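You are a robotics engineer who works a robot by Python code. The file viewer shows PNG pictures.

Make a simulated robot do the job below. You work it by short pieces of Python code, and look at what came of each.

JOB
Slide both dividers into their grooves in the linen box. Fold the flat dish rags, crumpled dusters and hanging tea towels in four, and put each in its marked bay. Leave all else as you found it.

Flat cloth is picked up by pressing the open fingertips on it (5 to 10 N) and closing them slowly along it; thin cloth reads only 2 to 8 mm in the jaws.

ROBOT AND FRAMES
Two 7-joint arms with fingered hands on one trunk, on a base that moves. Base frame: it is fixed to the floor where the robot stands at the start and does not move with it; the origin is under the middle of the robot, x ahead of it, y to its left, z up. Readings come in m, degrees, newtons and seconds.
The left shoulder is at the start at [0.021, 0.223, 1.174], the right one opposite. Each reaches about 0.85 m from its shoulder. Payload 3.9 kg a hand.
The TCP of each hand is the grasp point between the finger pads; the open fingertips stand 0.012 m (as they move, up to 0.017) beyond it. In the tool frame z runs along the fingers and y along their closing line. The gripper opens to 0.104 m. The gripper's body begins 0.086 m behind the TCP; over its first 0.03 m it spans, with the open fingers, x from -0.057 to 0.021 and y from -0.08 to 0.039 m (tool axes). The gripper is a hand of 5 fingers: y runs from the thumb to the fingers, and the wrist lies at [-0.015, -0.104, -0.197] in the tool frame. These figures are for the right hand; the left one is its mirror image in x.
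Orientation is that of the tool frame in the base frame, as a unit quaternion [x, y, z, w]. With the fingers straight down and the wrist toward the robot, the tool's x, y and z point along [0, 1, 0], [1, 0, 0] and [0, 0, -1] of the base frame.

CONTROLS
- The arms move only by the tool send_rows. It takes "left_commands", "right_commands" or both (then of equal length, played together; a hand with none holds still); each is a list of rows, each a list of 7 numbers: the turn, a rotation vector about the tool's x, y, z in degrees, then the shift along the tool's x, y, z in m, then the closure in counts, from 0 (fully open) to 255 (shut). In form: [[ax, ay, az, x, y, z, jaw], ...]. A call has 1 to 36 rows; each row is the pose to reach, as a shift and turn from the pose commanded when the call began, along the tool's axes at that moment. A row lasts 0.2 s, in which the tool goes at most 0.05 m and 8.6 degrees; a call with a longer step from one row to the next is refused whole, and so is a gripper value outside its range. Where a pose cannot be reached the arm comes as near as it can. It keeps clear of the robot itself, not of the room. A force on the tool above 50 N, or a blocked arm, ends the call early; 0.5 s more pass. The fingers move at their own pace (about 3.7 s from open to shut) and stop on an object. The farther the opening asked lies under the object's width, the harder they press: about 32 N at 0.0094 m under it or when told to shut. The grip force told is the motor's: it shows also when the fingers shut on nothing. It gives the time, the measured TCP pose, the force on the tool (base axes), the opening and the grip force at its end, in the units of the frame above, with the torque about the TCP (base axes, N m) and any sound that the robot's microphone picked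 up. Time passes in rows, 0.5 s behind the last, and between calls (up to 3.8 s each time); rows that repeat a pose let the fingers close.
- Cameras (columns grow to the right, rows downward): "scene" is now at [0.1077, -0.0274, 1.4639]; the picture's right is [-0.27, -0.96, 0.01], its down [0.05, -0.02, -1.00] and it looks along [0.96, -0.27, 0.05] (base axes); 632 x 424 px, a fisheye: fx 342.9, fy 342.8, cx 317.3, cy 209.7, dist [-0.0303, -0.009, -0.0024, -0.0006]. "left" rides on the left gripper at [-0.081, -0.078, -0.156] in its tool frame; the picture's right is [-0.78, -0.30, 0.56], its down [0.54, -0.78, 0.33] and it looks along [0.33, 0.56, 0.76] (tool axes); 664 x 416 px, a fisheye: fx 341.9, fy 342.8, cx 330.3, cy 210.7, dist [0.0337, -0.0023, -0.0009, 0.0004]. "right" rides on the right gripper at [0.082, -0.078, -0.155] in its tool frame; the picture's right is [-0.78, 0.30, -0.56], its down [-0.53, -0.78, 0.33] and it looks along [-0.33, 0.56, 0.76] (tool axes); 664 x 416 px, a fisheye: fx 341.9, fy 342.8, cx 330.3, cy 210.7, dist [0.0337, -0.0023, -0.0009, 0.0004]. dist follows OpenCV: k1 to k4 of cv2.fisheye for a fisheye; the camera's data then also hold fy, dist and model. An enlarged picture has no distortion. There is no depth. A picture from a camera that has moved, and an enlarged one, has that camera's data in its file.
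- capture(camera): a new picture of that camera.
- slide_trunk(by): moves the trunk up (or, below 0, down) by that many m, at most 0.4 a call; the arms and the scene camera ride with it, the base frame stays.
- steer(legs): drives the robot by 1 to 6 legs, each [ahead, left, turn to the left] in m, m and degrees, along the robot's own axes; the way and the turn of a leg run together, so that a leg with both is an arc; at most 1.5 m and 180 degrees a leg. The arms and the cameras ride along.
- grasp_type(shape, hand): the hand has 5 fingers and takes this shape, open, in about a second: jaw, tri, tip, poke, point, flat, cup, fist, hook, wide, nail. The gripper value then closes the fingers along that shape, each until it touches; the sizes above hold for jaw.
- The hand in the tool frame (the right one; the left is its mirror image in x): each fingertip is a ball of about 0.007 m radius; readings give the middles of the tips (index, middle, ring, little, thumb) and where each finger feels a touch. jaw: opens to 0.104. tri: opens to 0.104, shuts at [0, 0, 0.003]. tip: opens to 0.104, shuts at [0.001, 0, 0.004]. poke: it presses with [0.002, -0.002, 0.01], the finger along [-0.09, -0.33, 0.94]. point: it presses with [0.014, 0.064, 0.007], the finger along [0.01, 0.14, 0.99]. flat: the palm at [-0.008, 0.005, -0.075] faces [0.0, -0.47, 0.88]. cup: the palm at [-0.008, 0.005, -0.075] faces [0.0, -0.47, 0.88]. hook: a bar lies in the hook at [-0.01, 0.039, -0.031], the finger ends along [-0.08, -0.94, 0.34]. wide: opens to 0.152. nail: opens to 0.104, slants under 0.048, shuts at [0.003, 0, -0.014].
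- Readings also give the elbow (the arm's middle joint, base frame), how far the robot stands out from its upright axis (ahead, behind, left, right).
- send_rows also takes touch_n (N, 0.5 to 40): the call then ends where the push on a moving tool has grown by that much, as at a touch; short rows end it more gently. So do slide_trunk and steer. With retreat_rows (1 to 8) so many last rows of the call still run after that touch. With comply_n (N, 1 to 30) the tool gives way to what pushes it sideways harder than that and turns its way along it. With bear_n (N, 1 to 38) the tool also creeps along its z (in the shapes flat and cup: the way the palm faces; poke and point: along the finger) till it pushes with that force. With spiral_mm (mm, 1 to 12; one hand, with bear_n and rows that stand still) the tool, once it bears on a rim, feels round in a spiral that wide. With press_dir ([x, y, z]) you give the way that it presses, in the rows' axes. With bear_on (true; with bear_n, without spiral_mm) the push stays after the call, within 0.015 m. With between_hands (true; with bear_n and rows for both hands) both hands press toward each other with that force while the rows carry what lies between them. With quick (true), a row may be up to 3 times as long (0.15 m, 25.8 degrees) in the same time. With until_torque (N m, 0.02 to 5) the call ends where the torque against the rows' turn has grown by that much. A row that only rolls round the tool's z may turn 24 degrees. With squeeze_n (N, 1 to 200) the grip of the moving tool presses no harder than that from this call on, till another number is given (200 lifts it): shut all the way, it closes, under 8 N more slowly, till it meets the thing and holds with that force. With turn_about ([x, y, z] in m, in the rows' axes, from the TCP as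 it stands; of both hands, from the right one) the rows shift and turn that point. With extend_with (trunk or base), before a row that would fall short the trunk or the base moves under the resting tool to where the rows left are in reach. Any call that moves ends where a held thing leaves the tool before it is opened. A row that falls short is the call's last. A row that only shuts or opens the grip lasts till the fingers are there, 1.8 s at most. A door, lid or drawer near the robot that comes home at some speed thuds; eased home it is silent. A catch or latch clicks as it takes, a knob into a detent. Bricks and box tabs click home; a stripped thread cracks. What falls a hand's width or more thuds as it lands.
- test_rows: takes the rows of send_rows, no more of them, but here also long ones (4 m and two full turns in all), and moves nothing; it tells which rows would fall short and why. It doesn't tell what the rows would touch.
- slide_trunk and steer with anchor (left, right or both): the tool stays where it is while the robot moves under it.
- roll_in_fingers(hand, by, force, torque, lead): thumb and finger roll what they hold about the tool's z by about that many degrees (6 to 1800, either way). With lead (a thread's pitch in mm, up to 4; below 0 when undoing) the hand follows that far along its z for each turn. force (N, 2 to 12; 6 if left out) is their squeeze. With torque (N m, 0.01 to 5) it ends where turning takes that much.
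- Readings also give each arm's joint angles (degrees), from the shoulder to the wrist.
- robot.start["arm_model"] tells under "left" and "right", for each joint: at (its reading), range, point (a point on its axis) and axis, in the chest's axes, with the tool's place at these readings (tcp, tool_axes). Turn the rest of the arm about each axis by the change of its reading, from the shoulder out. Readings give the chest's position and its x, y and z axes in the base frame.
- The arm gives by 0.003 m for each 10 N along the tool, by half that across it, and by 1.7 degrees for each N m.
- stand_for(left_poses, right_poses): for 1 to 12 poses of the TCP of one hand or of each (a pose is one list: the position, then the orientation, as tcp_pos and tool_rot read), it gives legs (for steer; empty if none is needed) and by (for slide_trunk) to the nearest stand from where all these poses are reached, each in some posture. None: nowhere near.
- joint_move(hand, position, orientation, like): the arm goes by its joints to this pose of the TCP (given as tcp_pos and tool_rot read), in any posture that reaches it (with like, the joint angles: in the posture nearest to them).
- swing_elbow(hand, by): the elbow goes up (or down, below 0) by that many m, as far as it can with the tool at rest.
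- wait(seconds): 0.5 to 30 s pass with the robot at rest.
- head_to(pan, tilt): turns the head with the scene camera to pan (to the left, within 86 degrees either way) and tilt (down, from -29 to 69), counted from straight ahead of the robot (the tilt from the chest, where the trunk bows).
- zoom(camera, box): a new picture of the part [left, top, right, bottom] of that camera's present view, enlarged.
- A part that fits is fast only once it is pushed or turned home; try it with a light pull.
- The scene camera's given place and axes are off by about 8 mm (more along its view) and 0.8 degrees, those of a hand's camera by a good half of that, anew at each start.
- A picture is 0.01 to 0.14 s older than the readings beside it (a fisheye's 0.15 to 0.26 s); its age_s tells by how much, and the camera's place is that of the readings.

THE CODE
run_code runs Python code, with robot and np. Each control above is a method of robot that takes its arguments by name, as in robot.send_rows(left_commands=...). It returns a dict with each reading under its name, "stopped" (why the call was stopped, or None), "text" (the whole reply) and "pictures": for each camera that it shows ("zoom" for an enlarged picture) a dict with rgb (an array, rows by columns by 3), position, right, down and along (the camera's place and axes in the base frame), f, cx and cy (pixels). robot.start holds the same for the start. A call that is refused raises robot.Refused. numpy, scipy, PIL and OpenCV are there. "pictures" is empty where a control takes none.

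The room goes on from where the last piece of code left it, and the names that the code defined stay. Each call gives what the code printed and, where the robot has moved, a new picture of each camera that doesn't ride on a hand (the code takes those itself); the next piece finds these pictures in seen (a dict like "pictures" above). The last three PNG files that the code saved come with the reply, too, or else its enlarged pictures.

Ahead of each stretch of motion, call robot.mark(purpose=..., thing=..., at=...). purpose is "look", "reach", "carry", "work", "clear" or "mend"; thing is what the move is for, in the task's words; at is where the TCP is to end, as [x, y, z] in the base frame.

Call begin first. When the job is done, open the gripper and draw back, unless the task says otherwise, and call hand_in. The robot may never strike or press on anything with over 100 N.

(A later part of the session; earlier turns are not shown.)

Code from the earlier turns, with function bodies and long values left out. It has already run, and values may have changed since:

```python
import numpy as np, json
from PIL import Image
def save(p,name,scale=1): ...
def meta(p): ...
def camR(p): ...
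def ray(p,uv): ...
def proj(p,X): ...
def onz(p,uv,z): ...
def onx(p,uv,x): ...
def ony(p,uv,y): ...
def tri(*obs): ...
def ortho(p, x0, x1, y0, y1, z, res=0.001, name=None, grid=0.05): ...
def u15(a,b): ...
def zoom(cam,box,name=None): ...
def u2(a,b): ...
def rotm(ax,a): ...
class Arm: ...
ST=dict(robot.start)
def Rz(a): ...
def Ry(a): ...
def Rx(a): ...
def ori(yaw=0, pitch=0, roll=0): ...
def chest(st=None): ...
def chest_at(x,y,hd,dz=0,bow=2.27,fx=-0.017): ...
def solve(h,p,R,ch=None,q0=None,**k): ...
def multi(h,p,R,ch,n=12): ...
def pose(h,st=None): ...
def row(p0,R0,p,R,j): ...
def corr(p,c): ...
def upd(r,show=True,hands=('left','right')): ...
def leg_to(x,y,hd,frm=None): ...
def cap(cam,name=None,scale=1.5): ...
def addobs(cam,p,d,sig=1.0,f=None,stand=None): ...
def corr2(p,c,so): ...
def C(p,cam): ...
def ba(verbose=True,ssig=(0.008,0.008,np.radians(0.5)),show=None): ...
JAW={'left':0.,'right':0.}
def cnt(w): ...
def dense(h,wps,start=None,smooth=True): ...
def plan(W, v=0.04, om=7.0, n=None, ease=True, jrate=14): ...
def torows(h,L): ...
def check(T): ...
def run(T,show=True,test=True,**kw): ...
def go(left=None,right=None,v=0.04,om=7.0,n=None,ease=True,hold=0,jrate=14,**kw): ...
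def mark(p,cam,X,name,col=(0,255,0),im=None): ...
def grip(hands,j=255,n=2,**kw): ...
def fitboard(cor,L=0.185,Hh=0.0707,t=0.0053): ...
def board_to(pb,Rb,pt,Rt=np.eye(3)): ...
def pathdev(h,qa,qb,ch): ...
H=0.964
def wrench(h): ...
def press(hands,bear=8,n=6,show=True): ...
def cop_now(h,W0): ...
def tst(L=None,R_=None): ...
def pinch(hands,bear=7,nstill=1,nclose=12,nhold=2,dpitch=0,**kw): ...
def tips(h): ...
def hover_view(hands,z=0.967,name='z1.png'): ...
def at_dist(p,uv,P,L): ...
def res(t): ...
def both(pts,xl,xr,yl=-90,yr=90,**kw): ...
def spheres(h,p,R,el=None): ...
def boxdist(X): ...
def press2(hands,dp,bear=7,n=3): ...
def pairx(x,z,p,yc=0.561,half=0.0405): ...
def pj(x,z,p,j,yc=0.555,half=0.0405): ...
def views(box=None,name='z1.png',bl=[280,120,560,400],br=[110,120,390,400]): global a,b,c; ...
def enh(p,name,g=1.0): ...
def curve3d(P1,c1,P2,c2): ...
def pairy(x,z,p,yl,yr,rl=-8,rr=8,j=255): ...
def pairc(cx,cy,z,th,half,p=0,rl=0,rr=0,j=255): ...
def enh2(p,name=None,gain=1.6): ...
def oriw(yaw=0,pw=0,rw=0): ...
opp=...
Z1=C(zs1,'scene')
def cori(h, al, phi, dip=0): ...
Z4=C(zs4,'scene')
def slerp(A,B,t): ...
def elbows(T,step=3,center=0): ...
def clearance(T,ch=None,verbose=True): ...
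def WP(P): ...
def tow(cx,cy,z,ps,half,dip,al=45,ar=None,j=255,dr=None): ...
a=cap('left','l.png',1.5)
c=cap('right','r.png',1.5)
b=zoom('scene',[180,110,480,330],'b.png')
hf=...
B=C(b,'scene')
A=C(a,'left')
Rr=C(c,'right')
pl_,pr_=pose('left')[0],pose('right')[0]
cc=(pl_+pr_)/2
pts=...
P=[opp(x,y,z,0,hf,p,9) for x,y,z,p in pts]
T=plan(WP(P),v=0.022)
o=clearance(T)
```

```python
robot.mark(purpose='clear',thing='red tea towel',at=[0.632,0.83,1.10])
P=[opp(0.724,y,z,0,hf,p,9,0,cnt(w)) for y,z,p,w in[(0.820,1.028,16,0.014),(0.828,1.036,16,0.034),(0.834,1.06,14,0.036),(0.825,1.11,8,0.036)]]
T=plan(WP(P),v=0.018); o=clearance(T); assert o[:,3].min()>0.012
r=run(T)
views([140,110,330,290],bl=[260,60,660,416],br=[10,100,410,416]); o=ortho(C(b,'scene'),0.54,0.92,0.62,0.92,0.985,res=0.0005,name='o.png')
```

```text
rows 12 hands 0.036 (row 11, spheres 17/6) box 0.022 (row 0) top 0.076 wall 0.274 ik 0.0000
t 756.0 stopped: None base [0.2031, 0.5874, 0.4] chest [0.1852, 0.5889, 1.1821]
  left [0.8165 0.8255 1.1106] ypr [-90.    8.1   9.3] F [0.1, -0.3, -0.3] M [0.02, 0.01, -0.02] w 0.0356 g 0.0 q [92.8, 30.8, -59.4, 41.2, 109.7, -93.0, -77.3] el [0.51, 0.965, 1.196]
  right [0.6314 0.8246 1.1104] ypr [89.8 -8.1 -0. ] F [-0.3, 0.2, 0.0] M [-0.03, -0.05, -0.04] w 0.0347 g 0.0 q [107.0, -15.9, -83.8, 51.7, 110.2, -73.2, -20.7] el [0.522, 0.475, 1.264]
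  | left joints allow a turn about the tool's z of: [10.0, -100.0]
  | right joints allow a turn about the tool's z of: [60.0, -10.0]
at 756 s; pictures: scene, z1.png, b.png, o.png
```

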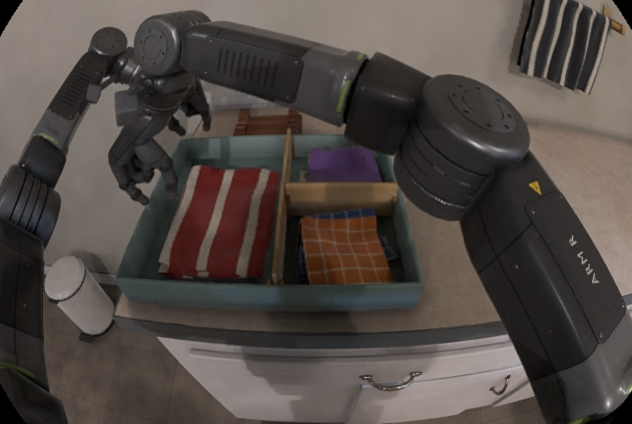

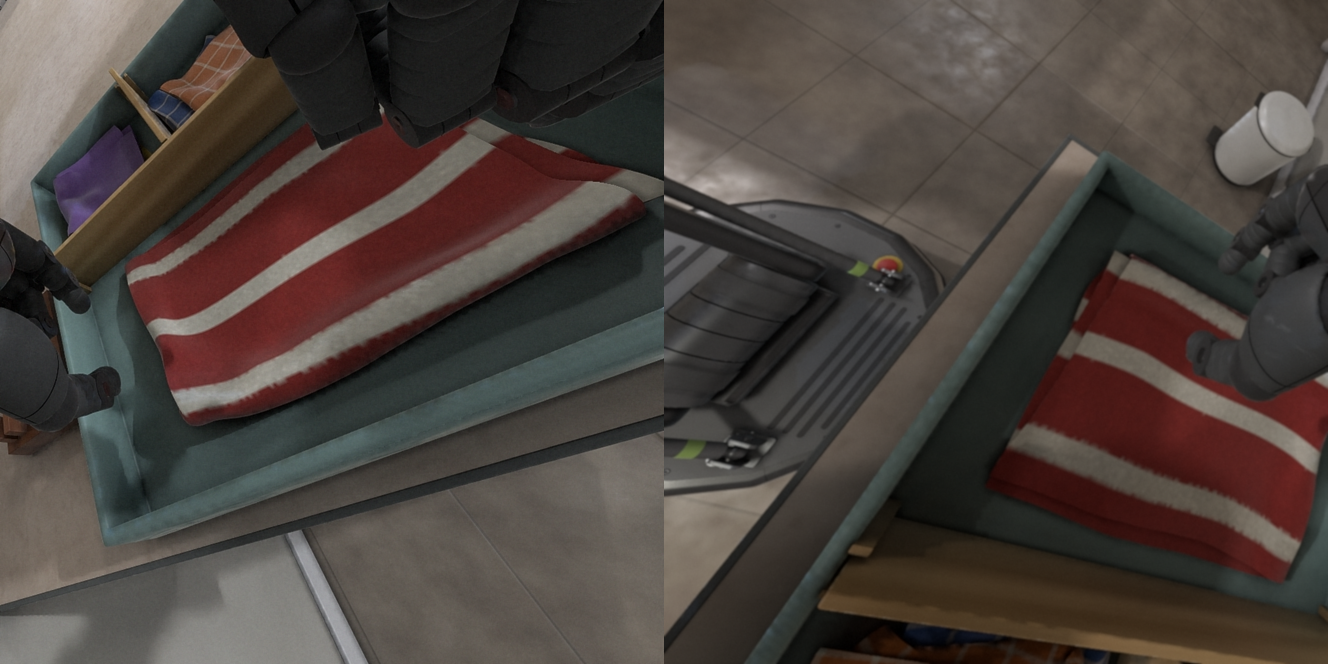

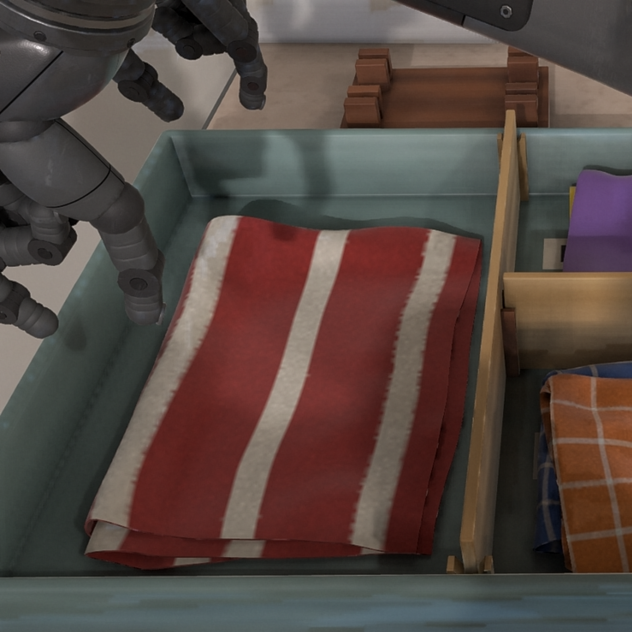

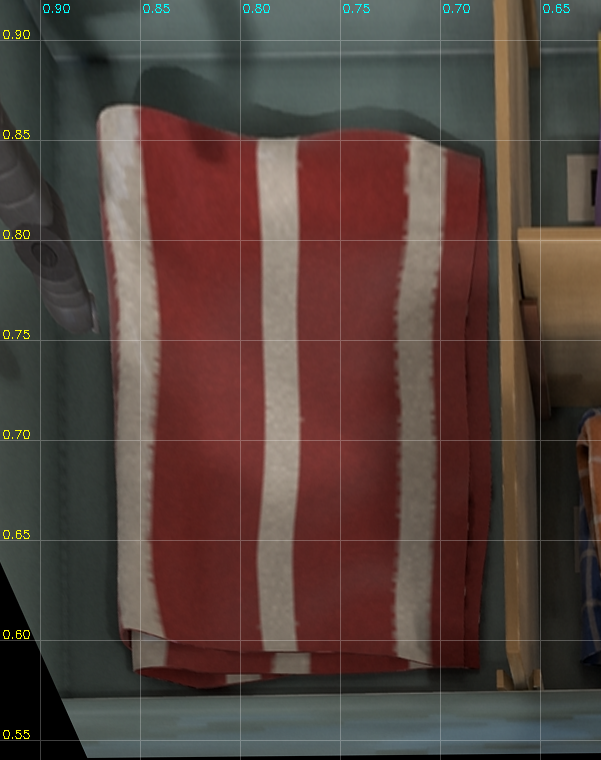

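```python
robot.mark(purpose='reach',thing='black tea towel, lower corners',at=[1.045,-0.175,1.177])
r=upd(robot.steer(legs=[leg_to(0.21,-0.03,0)]))
j=cnt(0.045)
RL=cori('left',45,0,20); RR=cori('right',45,0,20)
W={'left':[((0.83,0.19,1.13),ori(-45,0,-8),j),((0.87,0.16,1.15),ori(0,-5,-30),j),((0.93,0.135,1.17),slerp(ori(0,-5,-30),RL,0.6),j),((0.995,0.115,1.18),RL,j)],
   'right':[((0.68,0.05,1.13),ori(45,0,10),j),((0.79,-0.10,1.15),ori(0,-5,30),j),((0.90,-0.20,1.165),slerp(ori(0,-5,30),RR,0.6),j),((0.99,-0.232,1.17),RR,j)]}
T=plan(W); o=clearance(T); elbows(T,5); print(robot.test_rows(**{h+'_commands':torows(h,T[h]) for h in T})['text'])
```

```text
t 759.7 stopped: None base [0.2075, -0.0416, -0.8] chest [0.19, -0.0364, 1.1821]
  left [0.8242 0.1908 1.1099] ypr [-90.8   8.3   9.3] F [0.2, -0.1, -0.1] M [0.01, 0.03, -0.02] w 0.0356 g 0.0 q [92.6, 31.0, -59.3, 41.5, 109.8, -93.0, -77.2] el [0.52, 0.334, 1.195]
  right [0.6394 0.1932 1.1096] ypr [89.  -8.3  0. ] F [-0.4, 0.1, -0.1] M [-0.01, -0.06, -0.04] w 0.0347 g 0.1 q [107.0, -16.1, -83.8, 51.3, 110.2, -73.3, -20.8] el [0.524, -0.156, 1.264]
rows 27 hands 0.048 (row 0, spheres 16/6) box 0.137 (row 22) top 0.158 wall 0.130 ik 0.0000
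left
   0 [0.824 0.191 1.111] [ 93.  31. -60.  42. 109. -92. -74.] [0.521 0.34  1.194] 0.0
   5 [0.827 0.19  1.125] [ 96.  33. -65.  49. 103. -85. -37.] [0.515 0.35  1.206] 0.0
   10 [0.84  0.182 1.138] [ 98.  34. -69.  54.  96. -79.  -1.] [0.51  0.355 1.217] 0.0
   15 [0.872 0.159 1.151] [ 97.  35. -71.  57.  91. -70.  35.] [0.509 0.358 1.213] 0.0
   20 [0.918 0.139 1.167] [ 93.  39. -71.  68.  78. -50.  75.] [0.5   0.374 1.189] 0.0
   25 [0.987 0.117 1.179] [ 89.  30. -71.  63.  47. -41. 125.] [0.526 0.33  1.171] 0.0
   26 [0.995 0.115 1.18 ] [ 89.  28. -71.  62.  43. -41. 129.] [0.53  0.321 1.169] 0.0
right
   0 [0.64  0.184 1.111] [107. -13. -84.  56. 110. -72. -17.] [ 0.532 -0.167  1.265] 0.0
   5 [0.665 0.089 1.125] [110.  10. -89.  83. 102. -60.  20.] [ 0.537 -0.297  1.286] 0.0
   10 [ 0.715 -0.01   1.138] [113.  26. -94.  90.  97. -57.  47.] [ 0.511 -0.384  1.291] 0.0
   15 [ 0.795 -0.105  1.151] [113.  35. -96.  84.  95. -55.  65.] [ 0.49  -0.43   1.279] 0.0
   20 [ 0.88  -0.188  1.163] [108.  42. -98.  80.  84. -38.  90.] [ 0.473 -0.467  1.249] 0.0
   25 [ 0.98 -0.23  1.17] [100.  35. -96.  65.  58. -29. 133.] [ 0.504 -0.432  1.221] 0.0
   26 [ 0.99  -0.232  1.17 ] [ 99.  33. -95.  62.  55. -29. 137.] [ 0.509 -0.424  1.217] 0.0
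every row is in reach
left fingertips at the last pose, as now bent (base frame): [[1.014, 0.128, 1.174], [0.958, 0.144, 1.184], [0.945, 0.147, 1.172], [0.935, 0.151, 1.162], [0.98, 0.093, 1.186]]
right fingertips at the last pose, as now bent (base frame): [[1.008, -0.248, 1.163], [0.953, -0.264, 1.173], [0.94, -0.268, 1.161], [0.931, -0.272, 1.152], [0.975, -0.213, 1.175]]
at 760 s; pictures: scene
```

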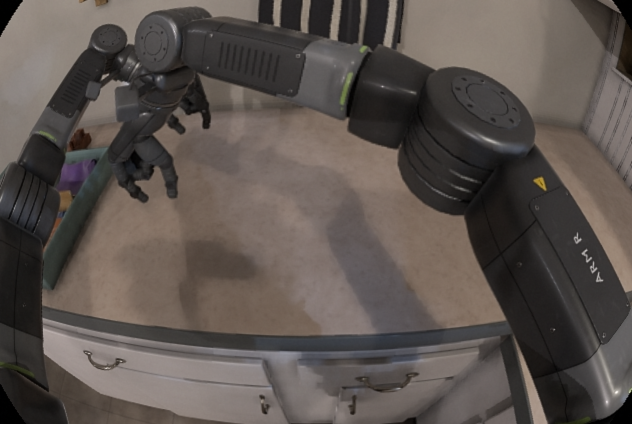

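```python
r=run(T)
a=zoom('left',[280,100,520,320]); c=zoom('right',[140,100,380,320]); b=zoom('scene',[240,0,420,110])
Image.fromarray(np.hstack([enh(a,None),enh(c,None)])).save('z1.png'); enh(b,'b.png')
```

```text
t 766.3 stopped: None base [0.2075, -0.0416, -0.8] chest [0.1905, -0.0404, 1.1819]
  left [0.9949 0.114  1.1806] ypr [ 46.6 -13.5 -75.3] F [-0.1, 1.0, 0.7] M [-0.02, 0.1, -0.14] w 0.0451 g 0.0 q [88.1, 28.3, -69.3, 62.1, 43.5, -41.6, 127.7] el [0.527, 0.319, 1.168]
  right [ 0.9897 -0.2344  1.1697] ypr [-46.7 -14.3  75.6] F [-1.5, -0.8, 0.3] M [0.03, 0.06, -0.02] w 0.0443 g 0.1 q [98.7, 33.3, -93.3, 62.7, 54.7, -30.3, 136.4] el [0.507, -0.429, 1.214]
  | left joints allow a turn about the tool's z of: [100.0, -50.0]
  | right joints allow a turn about the tool's z of: [50.0, -90.0]
at 766 s; pictures: scene, z1.png, b.png
```

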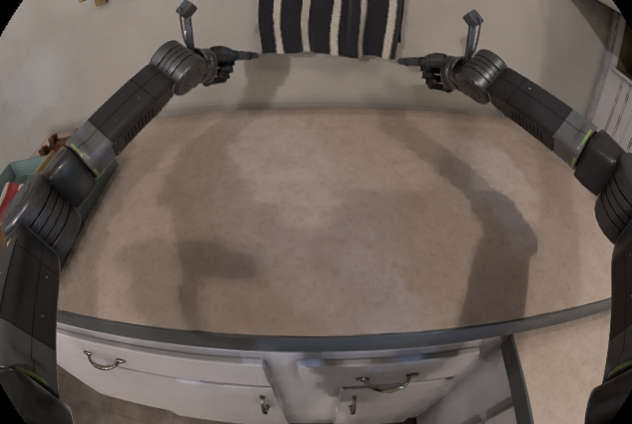

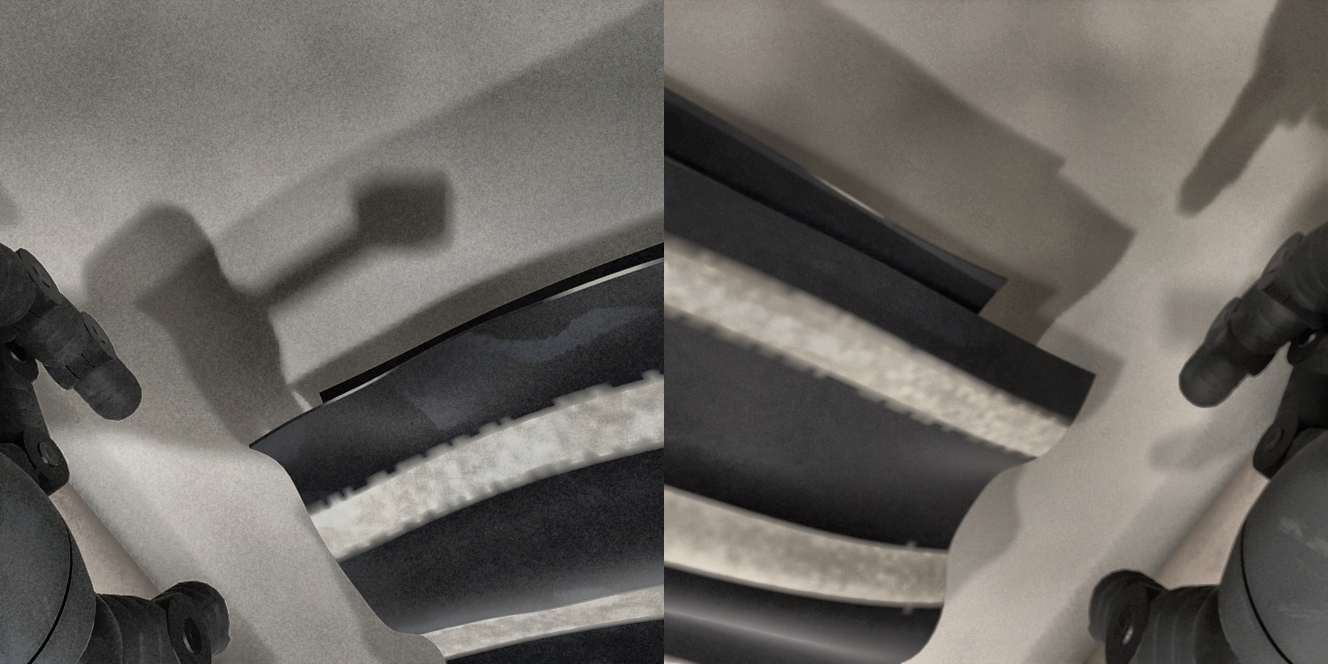

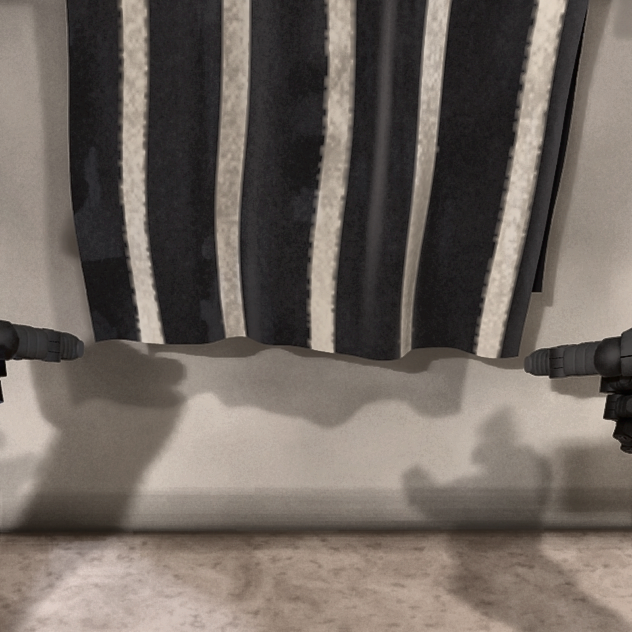

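```python
B=C(b,'scene');A=C(a,'left');Rr=C(c,'right')
print('front L',tri((B,(93,341)),(A,(249,446))), tri((Z1,(71,526)),(A,(249,446))))
print('front R',tri((B,(519,355)),(Rr,(1096-664,375))),tri((Z4,(421,571)),(Rr,(1096-664,375))))
print('back R',tri((B,(543,292)),(Rr,(1007-664,280))))
print('back L',tri((Z1,(63,501)),(A,(319,395))))
print('stripeL outer',tri((B,(140,342)),(A,(311,514))),'inner',tri((B,(165,344)),(A,(338,561))))
print('stripeR outer',tri((B,(501,358)),(Rr,(1070-664,425))),'inner',tri((B,(476,356)),(Rr,(1037-664,457))))
```

```text
front L (array([1.0584, 0.086 , 1.1638]), [0.0004, 0.0004]) (array([1.0477, 0.09  , 1.1713]), [0.0008, 0.0008])
front R (array([ 1.069 , -0.2196,  1.1498]), [0.001, 0.001]) (array([ 1.0737, -0.2177,  1.1463]), [0.001, 0.001])
back R (array([ 1.0778, -0.2313,  1.1895]), [0.0017, 0.0017])
back L (array([1.0776, 0.0833, 1.1821]), [0.0009, 0.0009])
stripeL outer (array([1.0647, 0.0533, 1.1611]), [0.0, 0.0]) inner (array([1.0622, 0.0355, 1.1602]), [0.0003, 0.0003])
stripeR outer (array([ 1.06  , -0.2043,  1.1517]), [0.002, 0.002]) inner (array([ 1.0649, -0.1874,  1.1513]), [0.0016, 0.0016])
at 766 s; pictures: none, as the robot has not moved
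```

```python
j=cnt(0.05)
RL=cori('left',45,0,20); RR=cori('right',45,0,19)
GL=np.array([1.0535,0.058,1.180]); GR=np.array([1.058,-0.191,1.171])
W={'left':[((1.037,0.102,1.177),RL,j),((1.0535,0.087,1.177),RL,j),(GL,RL,j)],'right':[((1.040,-0.23,1.168),RR,j),((1.058,-0.217,1.169),RR,j),(GR,RR,j)]}
T=plan(W,v=0.012); o=clearance(T); elbows(T,20)
r=run(T)
views([240,10,420,100],bl=[260,150,440,330],br=[220,150,400,330]); Image.fromarray(np.hstack([enh(a,None),enh(c,None)])).save('z1.png'); enh(b,'b.png')
```

```text
rows 11 hands 0.209 (row 10, spheres 1/1) box 0.154 (row 0) top 0.157 wall 0.067 ik 0.0000
left
   0 [0.999 0.114 1.18 ] [ 88.  27. -69.  60.  44. -41. 127.] [0.532 0.315 1.168] 0.0
   10 [1.054 0.058 1.18 ] [ 93.   7. -70.  27.  53. -31. 113.] [0.559 0.202 1.193] 0.0
right
   0 [ 0.995 -0.234  1.169] [ 98.  32. -93.  60.  56. -29. 135.] [ 0.513 -0.423  1.212] 0.0
   10 [ 1.058 -0.191  1.171] [ 96.  10. -90.  23.  81. -23. 104.] [ 0.553 -0.304  1.205] 0.0
t 769.8 stopped: None base [0.2075, -0.0416, -0.8] chest [0.1914, -0.0402, 1.1812]
  left [1.053  0.0589 1.179 ] ypr [ 46.9 -14.3 -75.8] F [-0.1, 0.6, 0.8] M [-0.01, 0.1, -0.1] w 0.0488 g 0.1 q [92.3, 8.1, -67.9, 29.3, 50.3, -32.5, 114.4] el [0.556, 0.208, 1.19]
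  right [ 1.0602 -0.1911  1.171 ] ypr [-46.5 -13.2  76.2] F [-1.6, -0.7, 0.4] M [0.02, 0.08, -0.03] w 0.0481 g 0.0 q [96.3, 9.6, -89.1, 22.2, 81.4, -23.5, 101.7] el [0.551, -0.301, 1.205]
  | left joints allow a turn about the tool's z of: [60.0, -10.0]
  | right joints allow a turn about the tool's z of: [0.0, -40.0]
at 770 s; pictures: scene, z1.png, b.png
```

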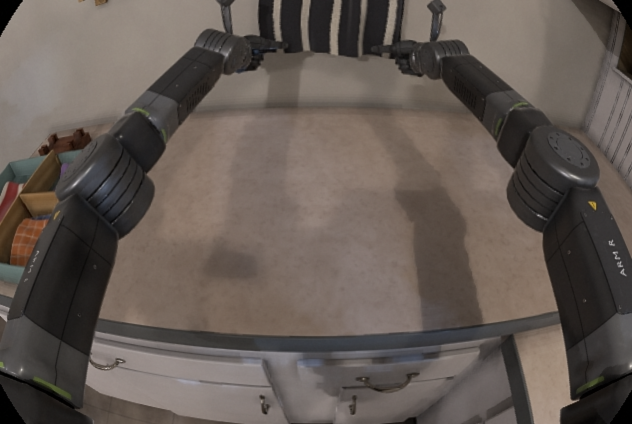

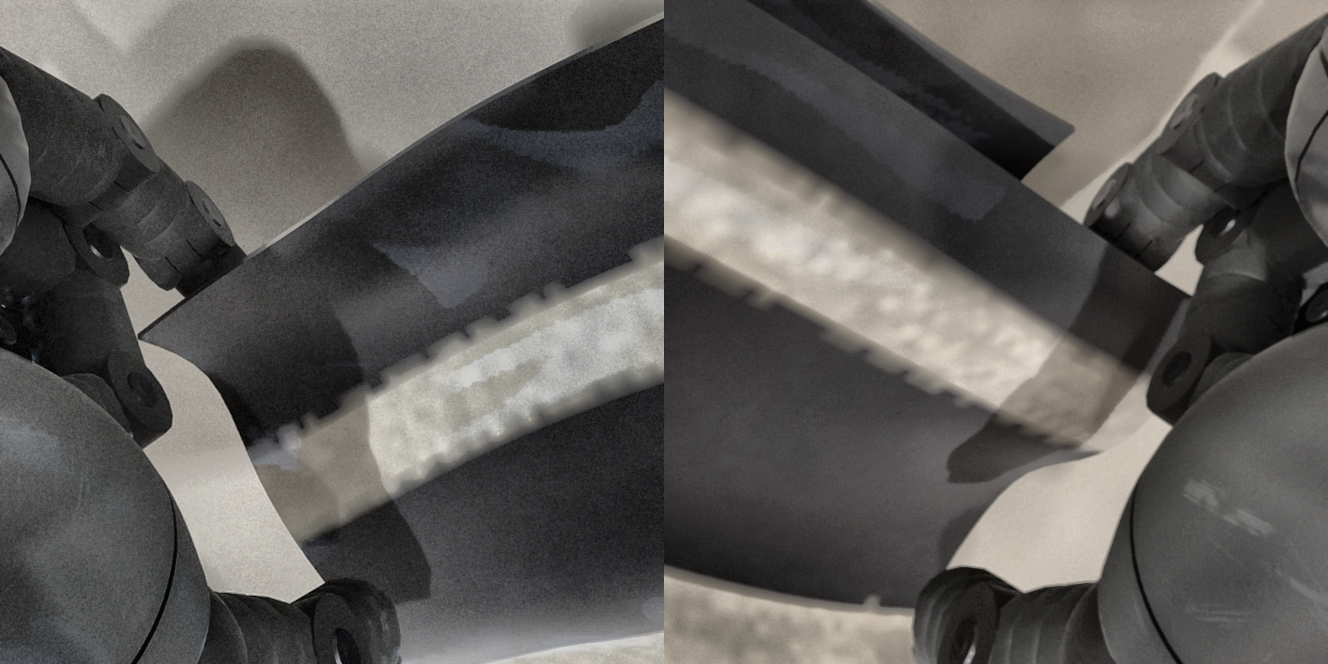

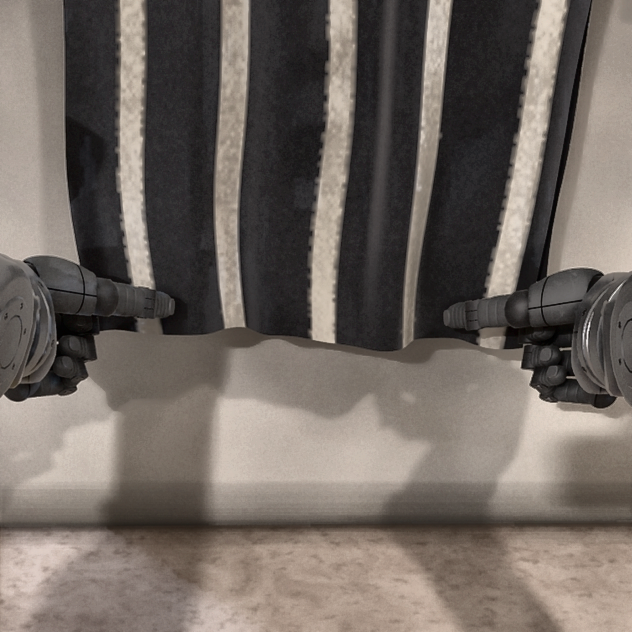

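```python
robot.mark(purpose='work',thing='black tea towel, take off the rail',at=GR.tolist())
js=list(np.linspace(JAW['left'],255,10)[1:])+[255]*2
r=upd(robot.send_rows(left_commands=[[0,0,0,0,0,0,float(x)] for x in js],right_commands=[[0,0,0,0,0,0,float(x)] for x in js],squeeze_n=10)); JAW['left']=JAW['right']=255
print(ST['left_fingertips'],ST['right_fingertips'])
views([240,10,420,100],bl=[260,150,440,330],br=[220,150,400,330]); Image.fromarray(np.hstack([enh(a,None),enh(c,None)])).save('z1.png'); enh(b,'b.png')
```

```text
t 775.8 stopped: None base [0.2075, -0.0416, -0.8] chest [0.1914, -0.0405, 1.1812]
  left [1.0538 0.0573 1.1797] ypr [ 46.8 -14.3 -75.9] F [0.1, 0.5, 0.8] M [0.0, 0.1, -0.09] w 0.0057 g 9.8 q [92.5, 7.6, -67.7, 28.3, 50.8, -32.2, 113.7] el [0.556, 0.205, 1.191]
  right [ 1.0602 -0.1913  1.1709] ypr [-46.5 -13.2  76.2] F [-1.6, -0.9, 0.3] M [0.03, 0.07, -0.01] w 0.005 g 10.0 q [96.3, 9.6, -89.1, 22.2, 81.4, -23.5, 101.7] el [0.551, -0.301, 1.205]
  | left_mean force: [-0.06, 0.61, 0.78]
  | right_mean force: [-1.57, -0.77, 0.38]
  | left joints allow a turn about the tool's z of: [60.0, -10.0]
  | right joints allow a turn about the tool's z of: [0.0, -40.0]
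[[-0.0008, 0.0064, 0.0031], [0.0079, -0.003, -0.0585], [0.0254, -0.0037, -0.0657], [0.037, -0.0052, -0.0715], [0.0, -0.0058, 0.0012]] [[0.0009, 0.0057, 0.0028], [-0.0076, -0.002, -0.0589], [-0.0262, -0.0035, -0.0664], [-0.0367, -0.0047, -0.0712], [0.0008, -0.009, 0.0024]]
at 777 s; pictures: scene, z1.png, b.png
```

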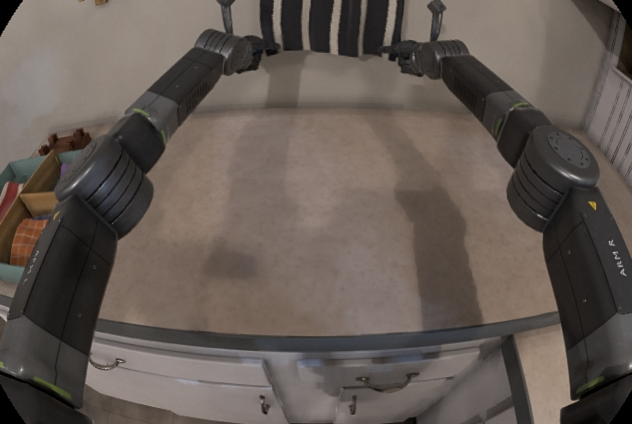

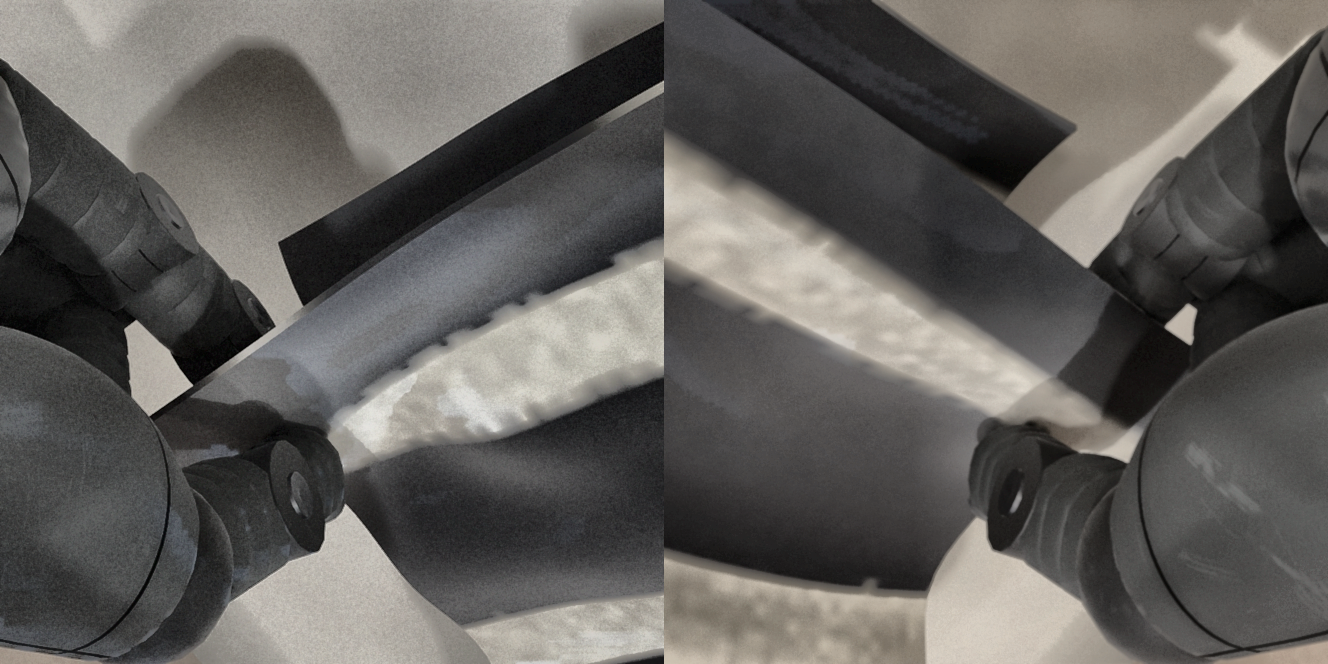

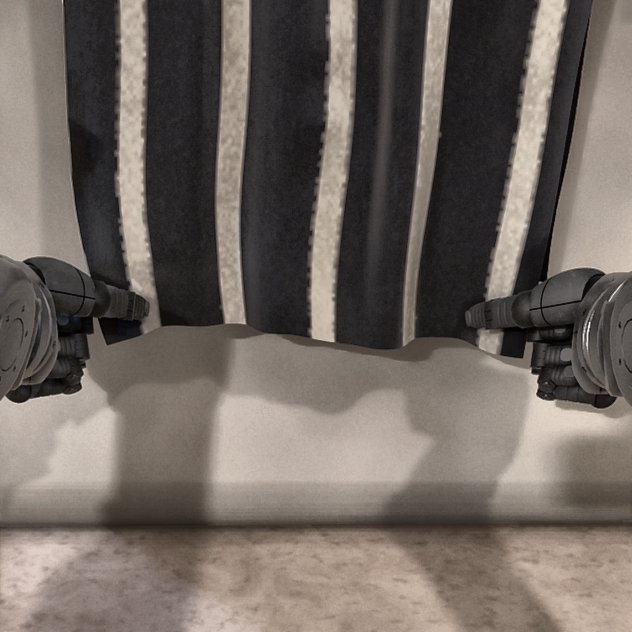

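```python
P=[tow(0.93,-0.064,1.19,0,0.128,30,48,48),tow(0.80,-0.058,1.178,0,0.131,45,54,54),tow(0.742,-0.055,1.195,0,0.132,50,56,56),tow(0.725,-0.05,1.30,0,0.133,45,57,57),tow(0.67,-0.047,1.44,0,0.134,40,58,58),tow(0.58,-0.045,1.505,0,0.135,38,58,58)]
T1=plan(WP(P),v=0.024); o=clearance(T1); elbows(T1,8)
robot.mark(purpose='work',thing='black tea towel, take off the rail and hang it out flat',at=[0.58,-0.18,1.505])
r=run(T1)
a=cap('left','l.png',1.5); c=cap('right','r.png',1.5)
```

```text
rows 32 hands 0.209 (row 0, spheres 1/1) box 0.130 (row 11) top 0.163 wall 0.075 ik 0.0000
left
   0 [1.044 0.058 1.181] [ 92.  10. -69.  35.  49. -35. 118.] [0.558 0.222 1.186] 0.0
   8 [0.875 0.068 1.185] [ 90.  36. -66.  88.  57. -67. 135.] [0.51  0.359 1.18 ] 0.0
   16 [0.733 0.08  1.231] [ 96.  47. -58. 107.  79. -84. 142.] [0.468 0.41  1.205] 0.0
   24 [0.685 0.086 1.415] [116.  40. -52.  94.  86. -97. 138.] [0.467 0.381 1.297] 0.0
   31 [0.58  0.09  1.505] [ 131.   38.  -47.   91.   93. -108.  143.] [0.434 0.369 1.36 ] 0.0
right
   0 [ 1.05  -0.191  1.174] [ 98.  14. -93.  31.  76. -24. 112.] [ 0.55  -0.325  1.211] 0.0
   8 [ 0.874 -0.191  1.185] [111.  42. -98.  87.  73. -48. 138.] [ 0.47  -0.471  1.261] 0.0
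   16 [ 0.733 -0.185  1.231] [121.  54. -92. 106.  92. -65. 139.] [ 0.41  -0.518  1.281] 0.0
   24 [ 0.685 -0.181  1.415] [137.  48. -83.  93. 102. -78. 134.] [ 0.393 -0.493  1.348] 0.0
   31 [ 0.58  -0.18   1.505] [150.  46. -78.  90. 109. -91. 138.] [ 0.352 -0.485  1.388] 0.0
t 785.1 stopped: None base [0.2075, -0.0416, -0.8] chest [0.1875, -0.0404, 1.1818]
  left [0.5803 0.0877 1.5052] ypr [ 38.7 -31.5 -67.4] F [0.1, 0.2, 0.2] M [0.0, 0.06, -0.04] w 0.0057 g 10.5 q [135.9, 40.2, -56.1, 90.6, 97.4, -102.9, 142.3] el [0.411, 0.38, 1.37]
  right [ 0.5779 -0.1782  1.5032] ypr [-38.5 -31.2  67.8] F [-1.1, -0.7, 0.0] M [0.05, 0.03, -0.06] w 0.0048 g 10.2 q [151.0, 45.9, -79.6, 91.2, 109.6, -89.4, 138.2] el [0.345, -0.4861, 1.39]
  | left joints allow a turn about the tool's z of: [290.0, -70.0]
  | right joints allow a turn about the tool's z of: [70.0, -100.0]
at 786 s; pictures: scene, l.png, r.png
```

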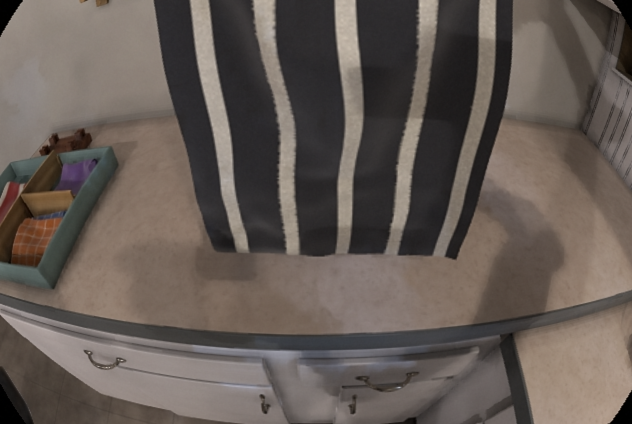

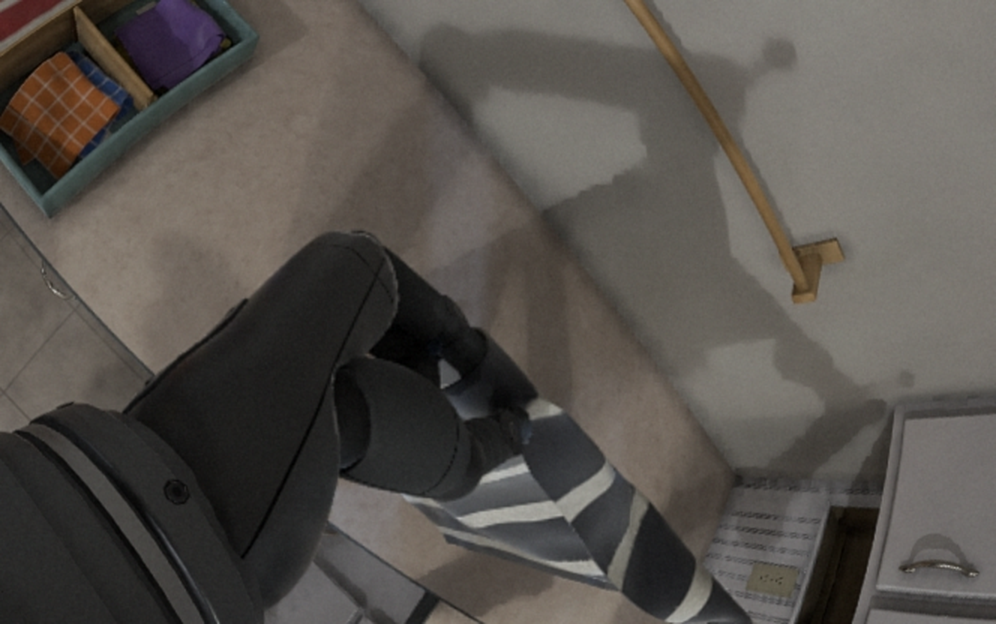

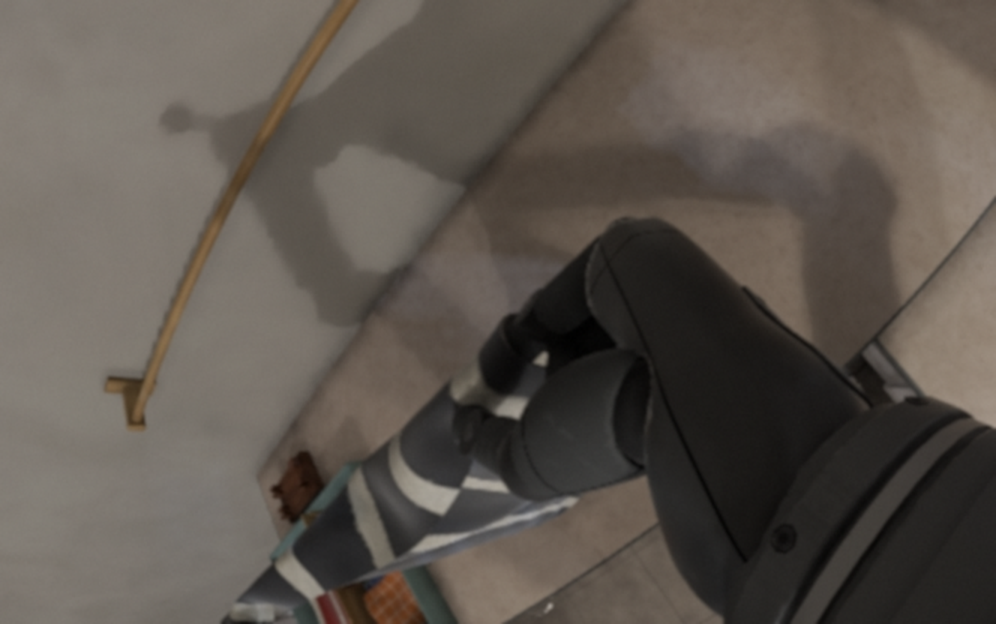

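```python
s=cap('scene','s.png',1.5); S=C(s,'scene')
for x in(0.56,0.58,0.60): print(x,onx(S,(215,251),x),onx(S,(456,259),x),onx(S,(340,254),x))
```

```text
0.56 [0.56   0.0893 1.0849] [ 0.56   -0.2182  1.0624] [ 0.56   -0.0633  1.0801]
0.58 [0.58   0.0992 1.0603] [ 0.58   -0.2322  1.0361] [ 0.58   -0.0653  1.0552]
0.6 [0.6    0.109  1.0357] [ 0.6    -0.2463  1.0097] [ 0.6    -0.0673  1.0302]
at 787 s; pictures: s.png
```

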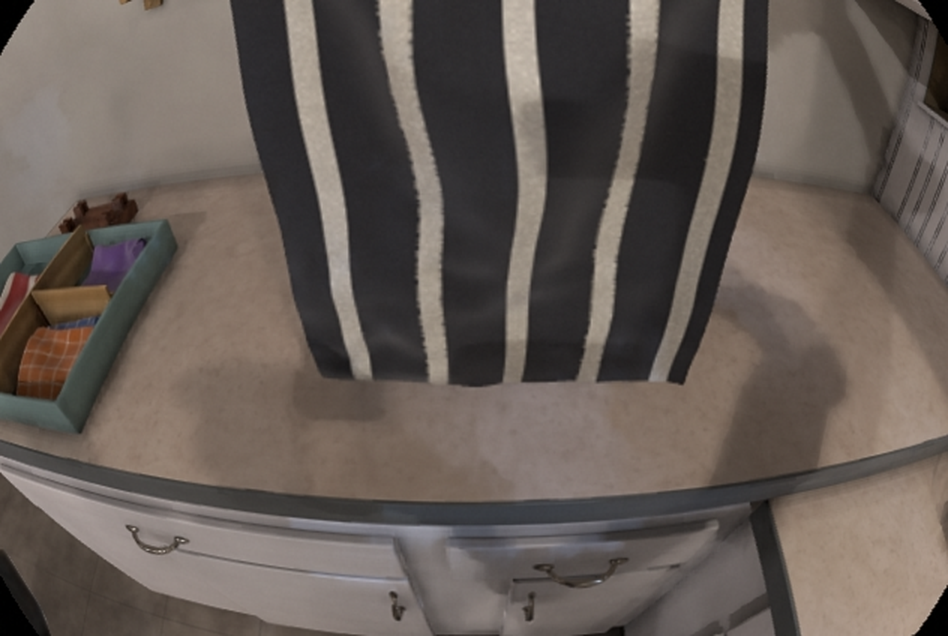

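```python
yc=-0.045
pts=[(0.564,1.455,38),(0.583,1.427,38),(0.623,1.402,38),(0.668,1.372,39),(0.728,1.317,41),(0.793,1.243,44),(0.84,1.185,47)]
P=[tow(x,yc,z,0,0.136,d,57,57) for x,z,d in pts]
pts2=[(0.808,1.17,52),(0.753,1.135,60),(0.693,1.087,71),(0.646,1.04,81),(0.61,1.003,88),(0.565,1.012,88)]
Ta=plan(WP(P+[tow(x,yc,z,0,0.1375,d,57,57) for x,z,d in pts2]),v=0.021); clearance(Ta); elbows(Ta,11)
T1=plan(WP(P),v=0.021)
robot.mark(purpose='work',thing='black tea towel, first fold',at=[0.84,-0.181,1.185])
r=run(T1)
b=zoom('scene',[180,60,490,330],'b.png')
```

```text
rows 40 hands 0.237 (row 0, spheres 1/1) box 0.129 (row 36) top 0.011 wall 0.278 ik 0.0000
left
   0 [0.574 0.089 1.496] [ 135.   41.  -56.   94.   98. -103.  144.] [0.409 0.386 1.365] 0.0
   11 [0.699 0.091 1.345] [113.  49. -63. 104.  86. -84. 140.] [0.44  0.417 1.272] 0.0
   22 [0.835 0.091 1.18 ] [ 96.  42. -71.  87.  79. -68. 128.] [0.484 0.388 1.204] 0.0
   33 [0.653 0.093 1.047] [ 88.  56. -74. 114.  95. -80. 146.] [0.43  0.442 1.172] 0.0
   39 [0.565 0.093 1.012] [ 84.  63. -76. 127.  98. -79. 154.] [0.398 0.464 1.163] 0.0
right
   0 [ 0.572 -0.179  1.494] [151.  47. -80.  94. 110. -89. 139.] [ 0.342 -0.492  1.386] 0.0
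   11 [ 0.699 -0.181  1.345] [132.  52. -89. 104.  96. -70. 138.] [ 0.387 -0.512  1.321] 0.0
   22 [ 0.835 -0.181  1.18 ] [112.  44. -97.  86.  92. -54. 128.] [ 0.46  -0.476  1.266] 0.0
   33 [ 0.653 -0.182  1.047] [ 110.   56. -102.  113.  104.  -67.  142.] [ 0.412 -0.527  1.238] 0.0
   39 [ 0.565 -0.182  1.012] [ 109.   63. -104.  126.  105.  -68.  149.] [ 0.383 -0.547  1.225] 0.0
t 793.1 stopped: None base [0.2075, -0.0416, -0.8] chest [0.1886, -0.0403, 1.1863]
  left [0.8393 0.0913 1.1856] ypr [ 43.3 -37.5 -59.8] F [-0.1, 0.3, 0.4] M [-0.01, 0.05, -0.05] w 0.0057 g 10.2 q [94.5, 42.4, -69.7, 87.3, 77.0, -67.4, 127.8] el [0.484, 0.387, 1.205]
  right [ 0.8378 -0.18    1.1843] ypr [-43.5 -38.   59.7] F [-0.9, -0.5, 0.2] M [0.04, 0.03, -0.07] w 0.0048 g 9.4 q [111.1, 43.7, -95.2, 86.6, 90.3, -54.0, 128.2] el [0.46, -0.477, 1.267]
  | left joints allow a turn about the tool's z of: [180.0, -90.0]
  | right joints allow a turn about the tool's z of: [90.0, -180.0]
at 793 s; pictures: scene, b.png
```

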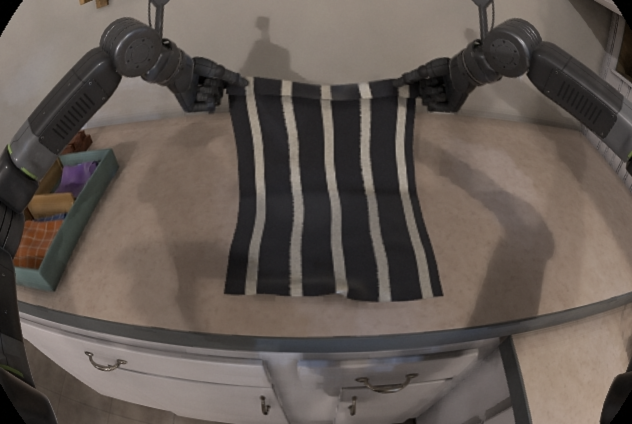

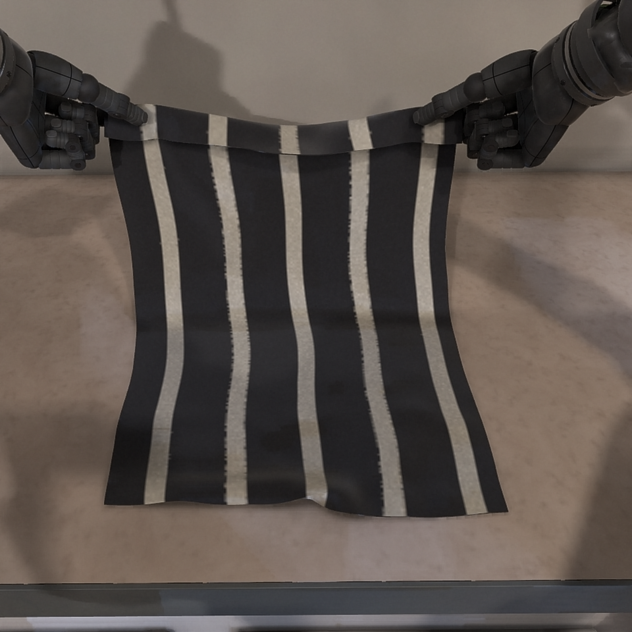

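```python
B=C(b,'scene')
NL=onz(B,(104,504),H+0.002); NR=onz(B,(509,512),H+0.002); print(NL,NR,np.linalg.norm(NL-NR))
hl,hr=onx(B,(105,137),0.83),onx(B,(467,142),0.83); print('held corners',hl,hr)
off=(hl[1]+hr[1])/2-(pose('left')[0][1]+pose('right')[0][1])/2; print(off)
mid=(NL+NR)/2; ps=np.degrees(np.arctan2(NR[0]-NL[0],NL[1]-NR[1])); print(mid,ps)
xe,ye=mid[0]+0.026,mid[1]-off
pts=[(0.808,0.8*yc+0.2*ye,1.17,52,0.2),(0.75,0.55*yc+0.45*ye,1.135,60,0.45),(xe+0.08,0.3*yc+0.7*ye,1.087,71,0.7),(xe+0.033,0.1*yc+0.9*ye,1.04,81,0.9),(xe+0.002,ye,1.008,87,1)]
P=[tow(x,y,z,ps*f,0.1378,d,57,57) for x,y,z,d,f in pts]
T1=plan(WP(P),v=0.02); o=clearance(T1)
assert o[:,3].min()>0.01 and o[:,4].min()>0.006 and abs(ps)<6
robot.mark(purpose='work',thing='black tea towel, first fold',at=P[-1][1][0].tolist())
r=run(T1)
b=zoom('scene',[180,120,490,340],'b.png')
```

```text
[0.5761 0.1078 0.966 ] [ 0.5661 -0.2323  0.966 ] 0.34023523466514427
held corners [0.83   0.1161 1.1735] [ 0.83   -0.2165  1.1662]
-0.005878163641389912
[ 0.5711 -0.0622  0.966 ] -1.6919266589236217
rows 18 hands 0.242 (row 0, spheres 1/1) box 0.129 (row 17) top 0.016 wall 0.285 ik 0.0000
t 797.5 stopped: None base [0.2075, -0.0416, -0.8] chest [0.1873, -0.0404, 1.1866]
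  left [0.6024 0.0808 1.0094] ypr [ 83.7 -57.1  -5.5] F [0.1, 0.1, 0.5] M [0.02, 0.03, -0.02] w 0.0057 g 10.1 q [81.4, 57.0, -74.0, 119.6, 96.2, -80.1, 149.8] el [0.422, 0.445, 1.156]
  right [ 0.5941 -0.1942  1.0089] ypr [-87.3 -57.    5.3] F [-0.1, -0.6, 0.1] M [0.08, 0.02, -0.05] w 0.0048 g 9.7 q [105.3, 62.6, -102.5, 121.5, 103.4, -67.8, 146.9] el [0.387, -0.547, 1.221]
  | left joints allow a turn about the tool's z of: [360.0, -80.0]
  | right joints allow a turn about the tool's z of: [80.0, -360.0]
at 797 s; pictures: scene, b.png
```

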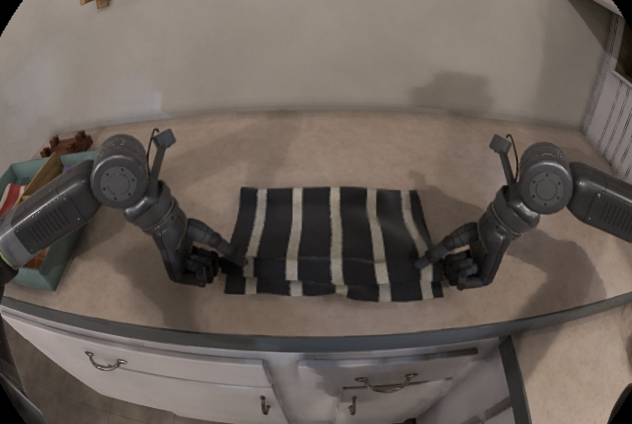

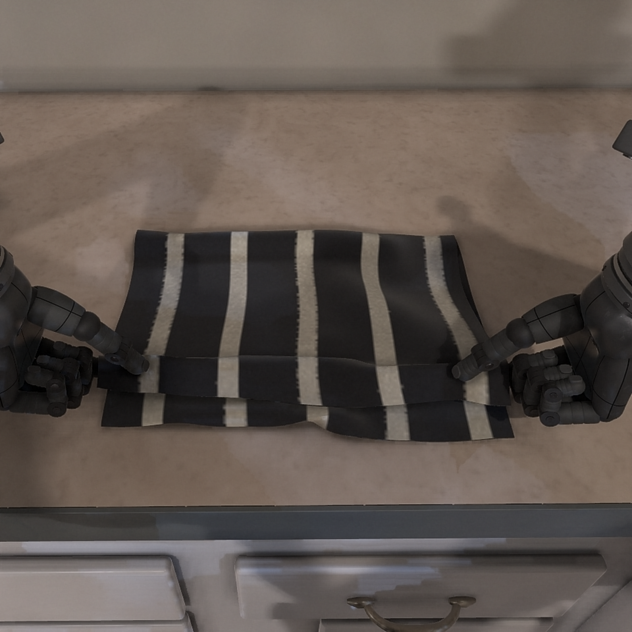

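```python
B=C(b,'scene')
print(onz(B,(101,425),H+0.002),onz(B,(514,437),H+0.002),'held',onz(B,(97,386),1.0),onz(B,(508,404),1.0))
j=cnt(0.022); j2=cnt(0.03); ye2=ye-0.002
robot.mark(purpose='work',thing='black tea towel, first fold',at=[0.59,-0.196,1.003])
P=[tow(xe-0.003,ye2,1.003,ps,0.1385,88,57,57)]
r=go(left=[P[0][0]],right=[P[0][1]],v=0.01)
robot.mark(purpose='clear',thing='black tea towel',at=[0.565,-0.23,1.05])
P=[tow(xe-0.003,ye2,1.003,ps,0.140,88,57,57,j),tow(xe-0.02,ye2,1.003,ps,0.16,88,57,57,j),tow(xe-0.03,ye2,1.012,ps,0.176,88,52,52,j2),tow(xe-0.022,ye2,1.05,ps,0.175,88,42,42,j2)]
T1=plan(WP(P),v=0.014); o=clearance(T1); elbows(T1,12)
r=run(T1,squeeze_n=15)
b=zoom('scene',[180,120,490,340],'b.png'); o=ortho(C(b,'scene'),0.52,0.88,-0.28,0.16,0.970,res=0.0005,name='o.png')
```

```text
[0.5777 0.1081 0.966 ] [ 0.5641 -0.232   0.966 ] held [0.5927 0.1075 1.    ] [ 0.573  -0.2207  1.    ]
t 798.4 stopped: None base [0.2075, -0.0416, -0.8] chest [0.1873, -0.0405, 1.1866]
  left [0.5983 0.0797 1.0027] ypr [ 85.7 -56.7  -3.1] F [0.0, -0.1, 0.6] M [0.06, 0.01, -0.01] w 0.0057 g 10.4 q [80.9, 56.7, -74.4, 119.7, 96.1, -80.5, 150.4] el [0.424, 0.444, 1.154]
  right [ 0.5905 -0.1966  1.0026] ypr [-88.  -57.    4.3] F [-0.1, -0.5, 0.2] M [0.07, 0.04, -0.05] w 0.0048 g 10.7 q [104.6, 63.2, -102.8, 121.9, 103.0, -67.5, 146.7] el [0.385, -0.548, 1.218]
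  | left joints allow a turn about the tool's z of: [360.0, -80.0]
  | right joints allow a turn about the tool's z of: [80.0, -360.0]
rows 12 hands 0.245 (row 0, spheres 1/1) box 0.126 (row 0) top 0.011 wall 0.435 ik 0.0000
left
   0 [0.598 0.08  1.003] [ 81.  57. -74. 120.  96. -80. 150.] [0.424 0.444 1.154] 0.0
   11 [0.58  0.117 1.05 ] [ 92.  55. -74. 122.  99. -98. 157.] [0.435 0.438 1.191] 0.0
right
   0 [ 0.59  -0.197  1.003] [ 104.   63. -103.  122.  103.  -67.  146.] [ 0.385 -0.548  1.218] 0.0
   11 [ 0.57  -0.233  1.05 ] [ 115.   61. -101.  124.  105.  -87.  153.] [ 0.384 -0.543  1.251] 0.0
t 802.1 stopped: None base [0.2075, -0.0416, -0.8] chest [0.1872, -0.0404, 1.1865]
  left [0.5803 0.1172 1.0495] ypr [ 86.5 -42.3  -2.6] F [0.1, 0.2, 0.3] M [-0.02, 0.01, -0.03] w 0.0306 g 0.1 q [92.2, 55.2, -74.2, 122.2, 99.2, -97.8, 156.8] el [0.433, 0.439, 1.193]
  right [ 0.5704 -0.2332  1.0499] ypr [-90.  -41.8   2.3] F [-0.2, -0.3, 0.1] M [0.04, 0.01, -0.05] w 0.0281 g 0.2 q [115.4, 61.2, -101.2, 123.8, 105.4, -86.5, 152.8] el [0.385, -0.542, 1.253]
  | left joints allow a turn about the tool's z of: [110.0, -70.0]
  | right joints allow a turn about the tool's z of: [70.0, -100.0]
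at 802 s; pictures: scene, b.png, o.png
```

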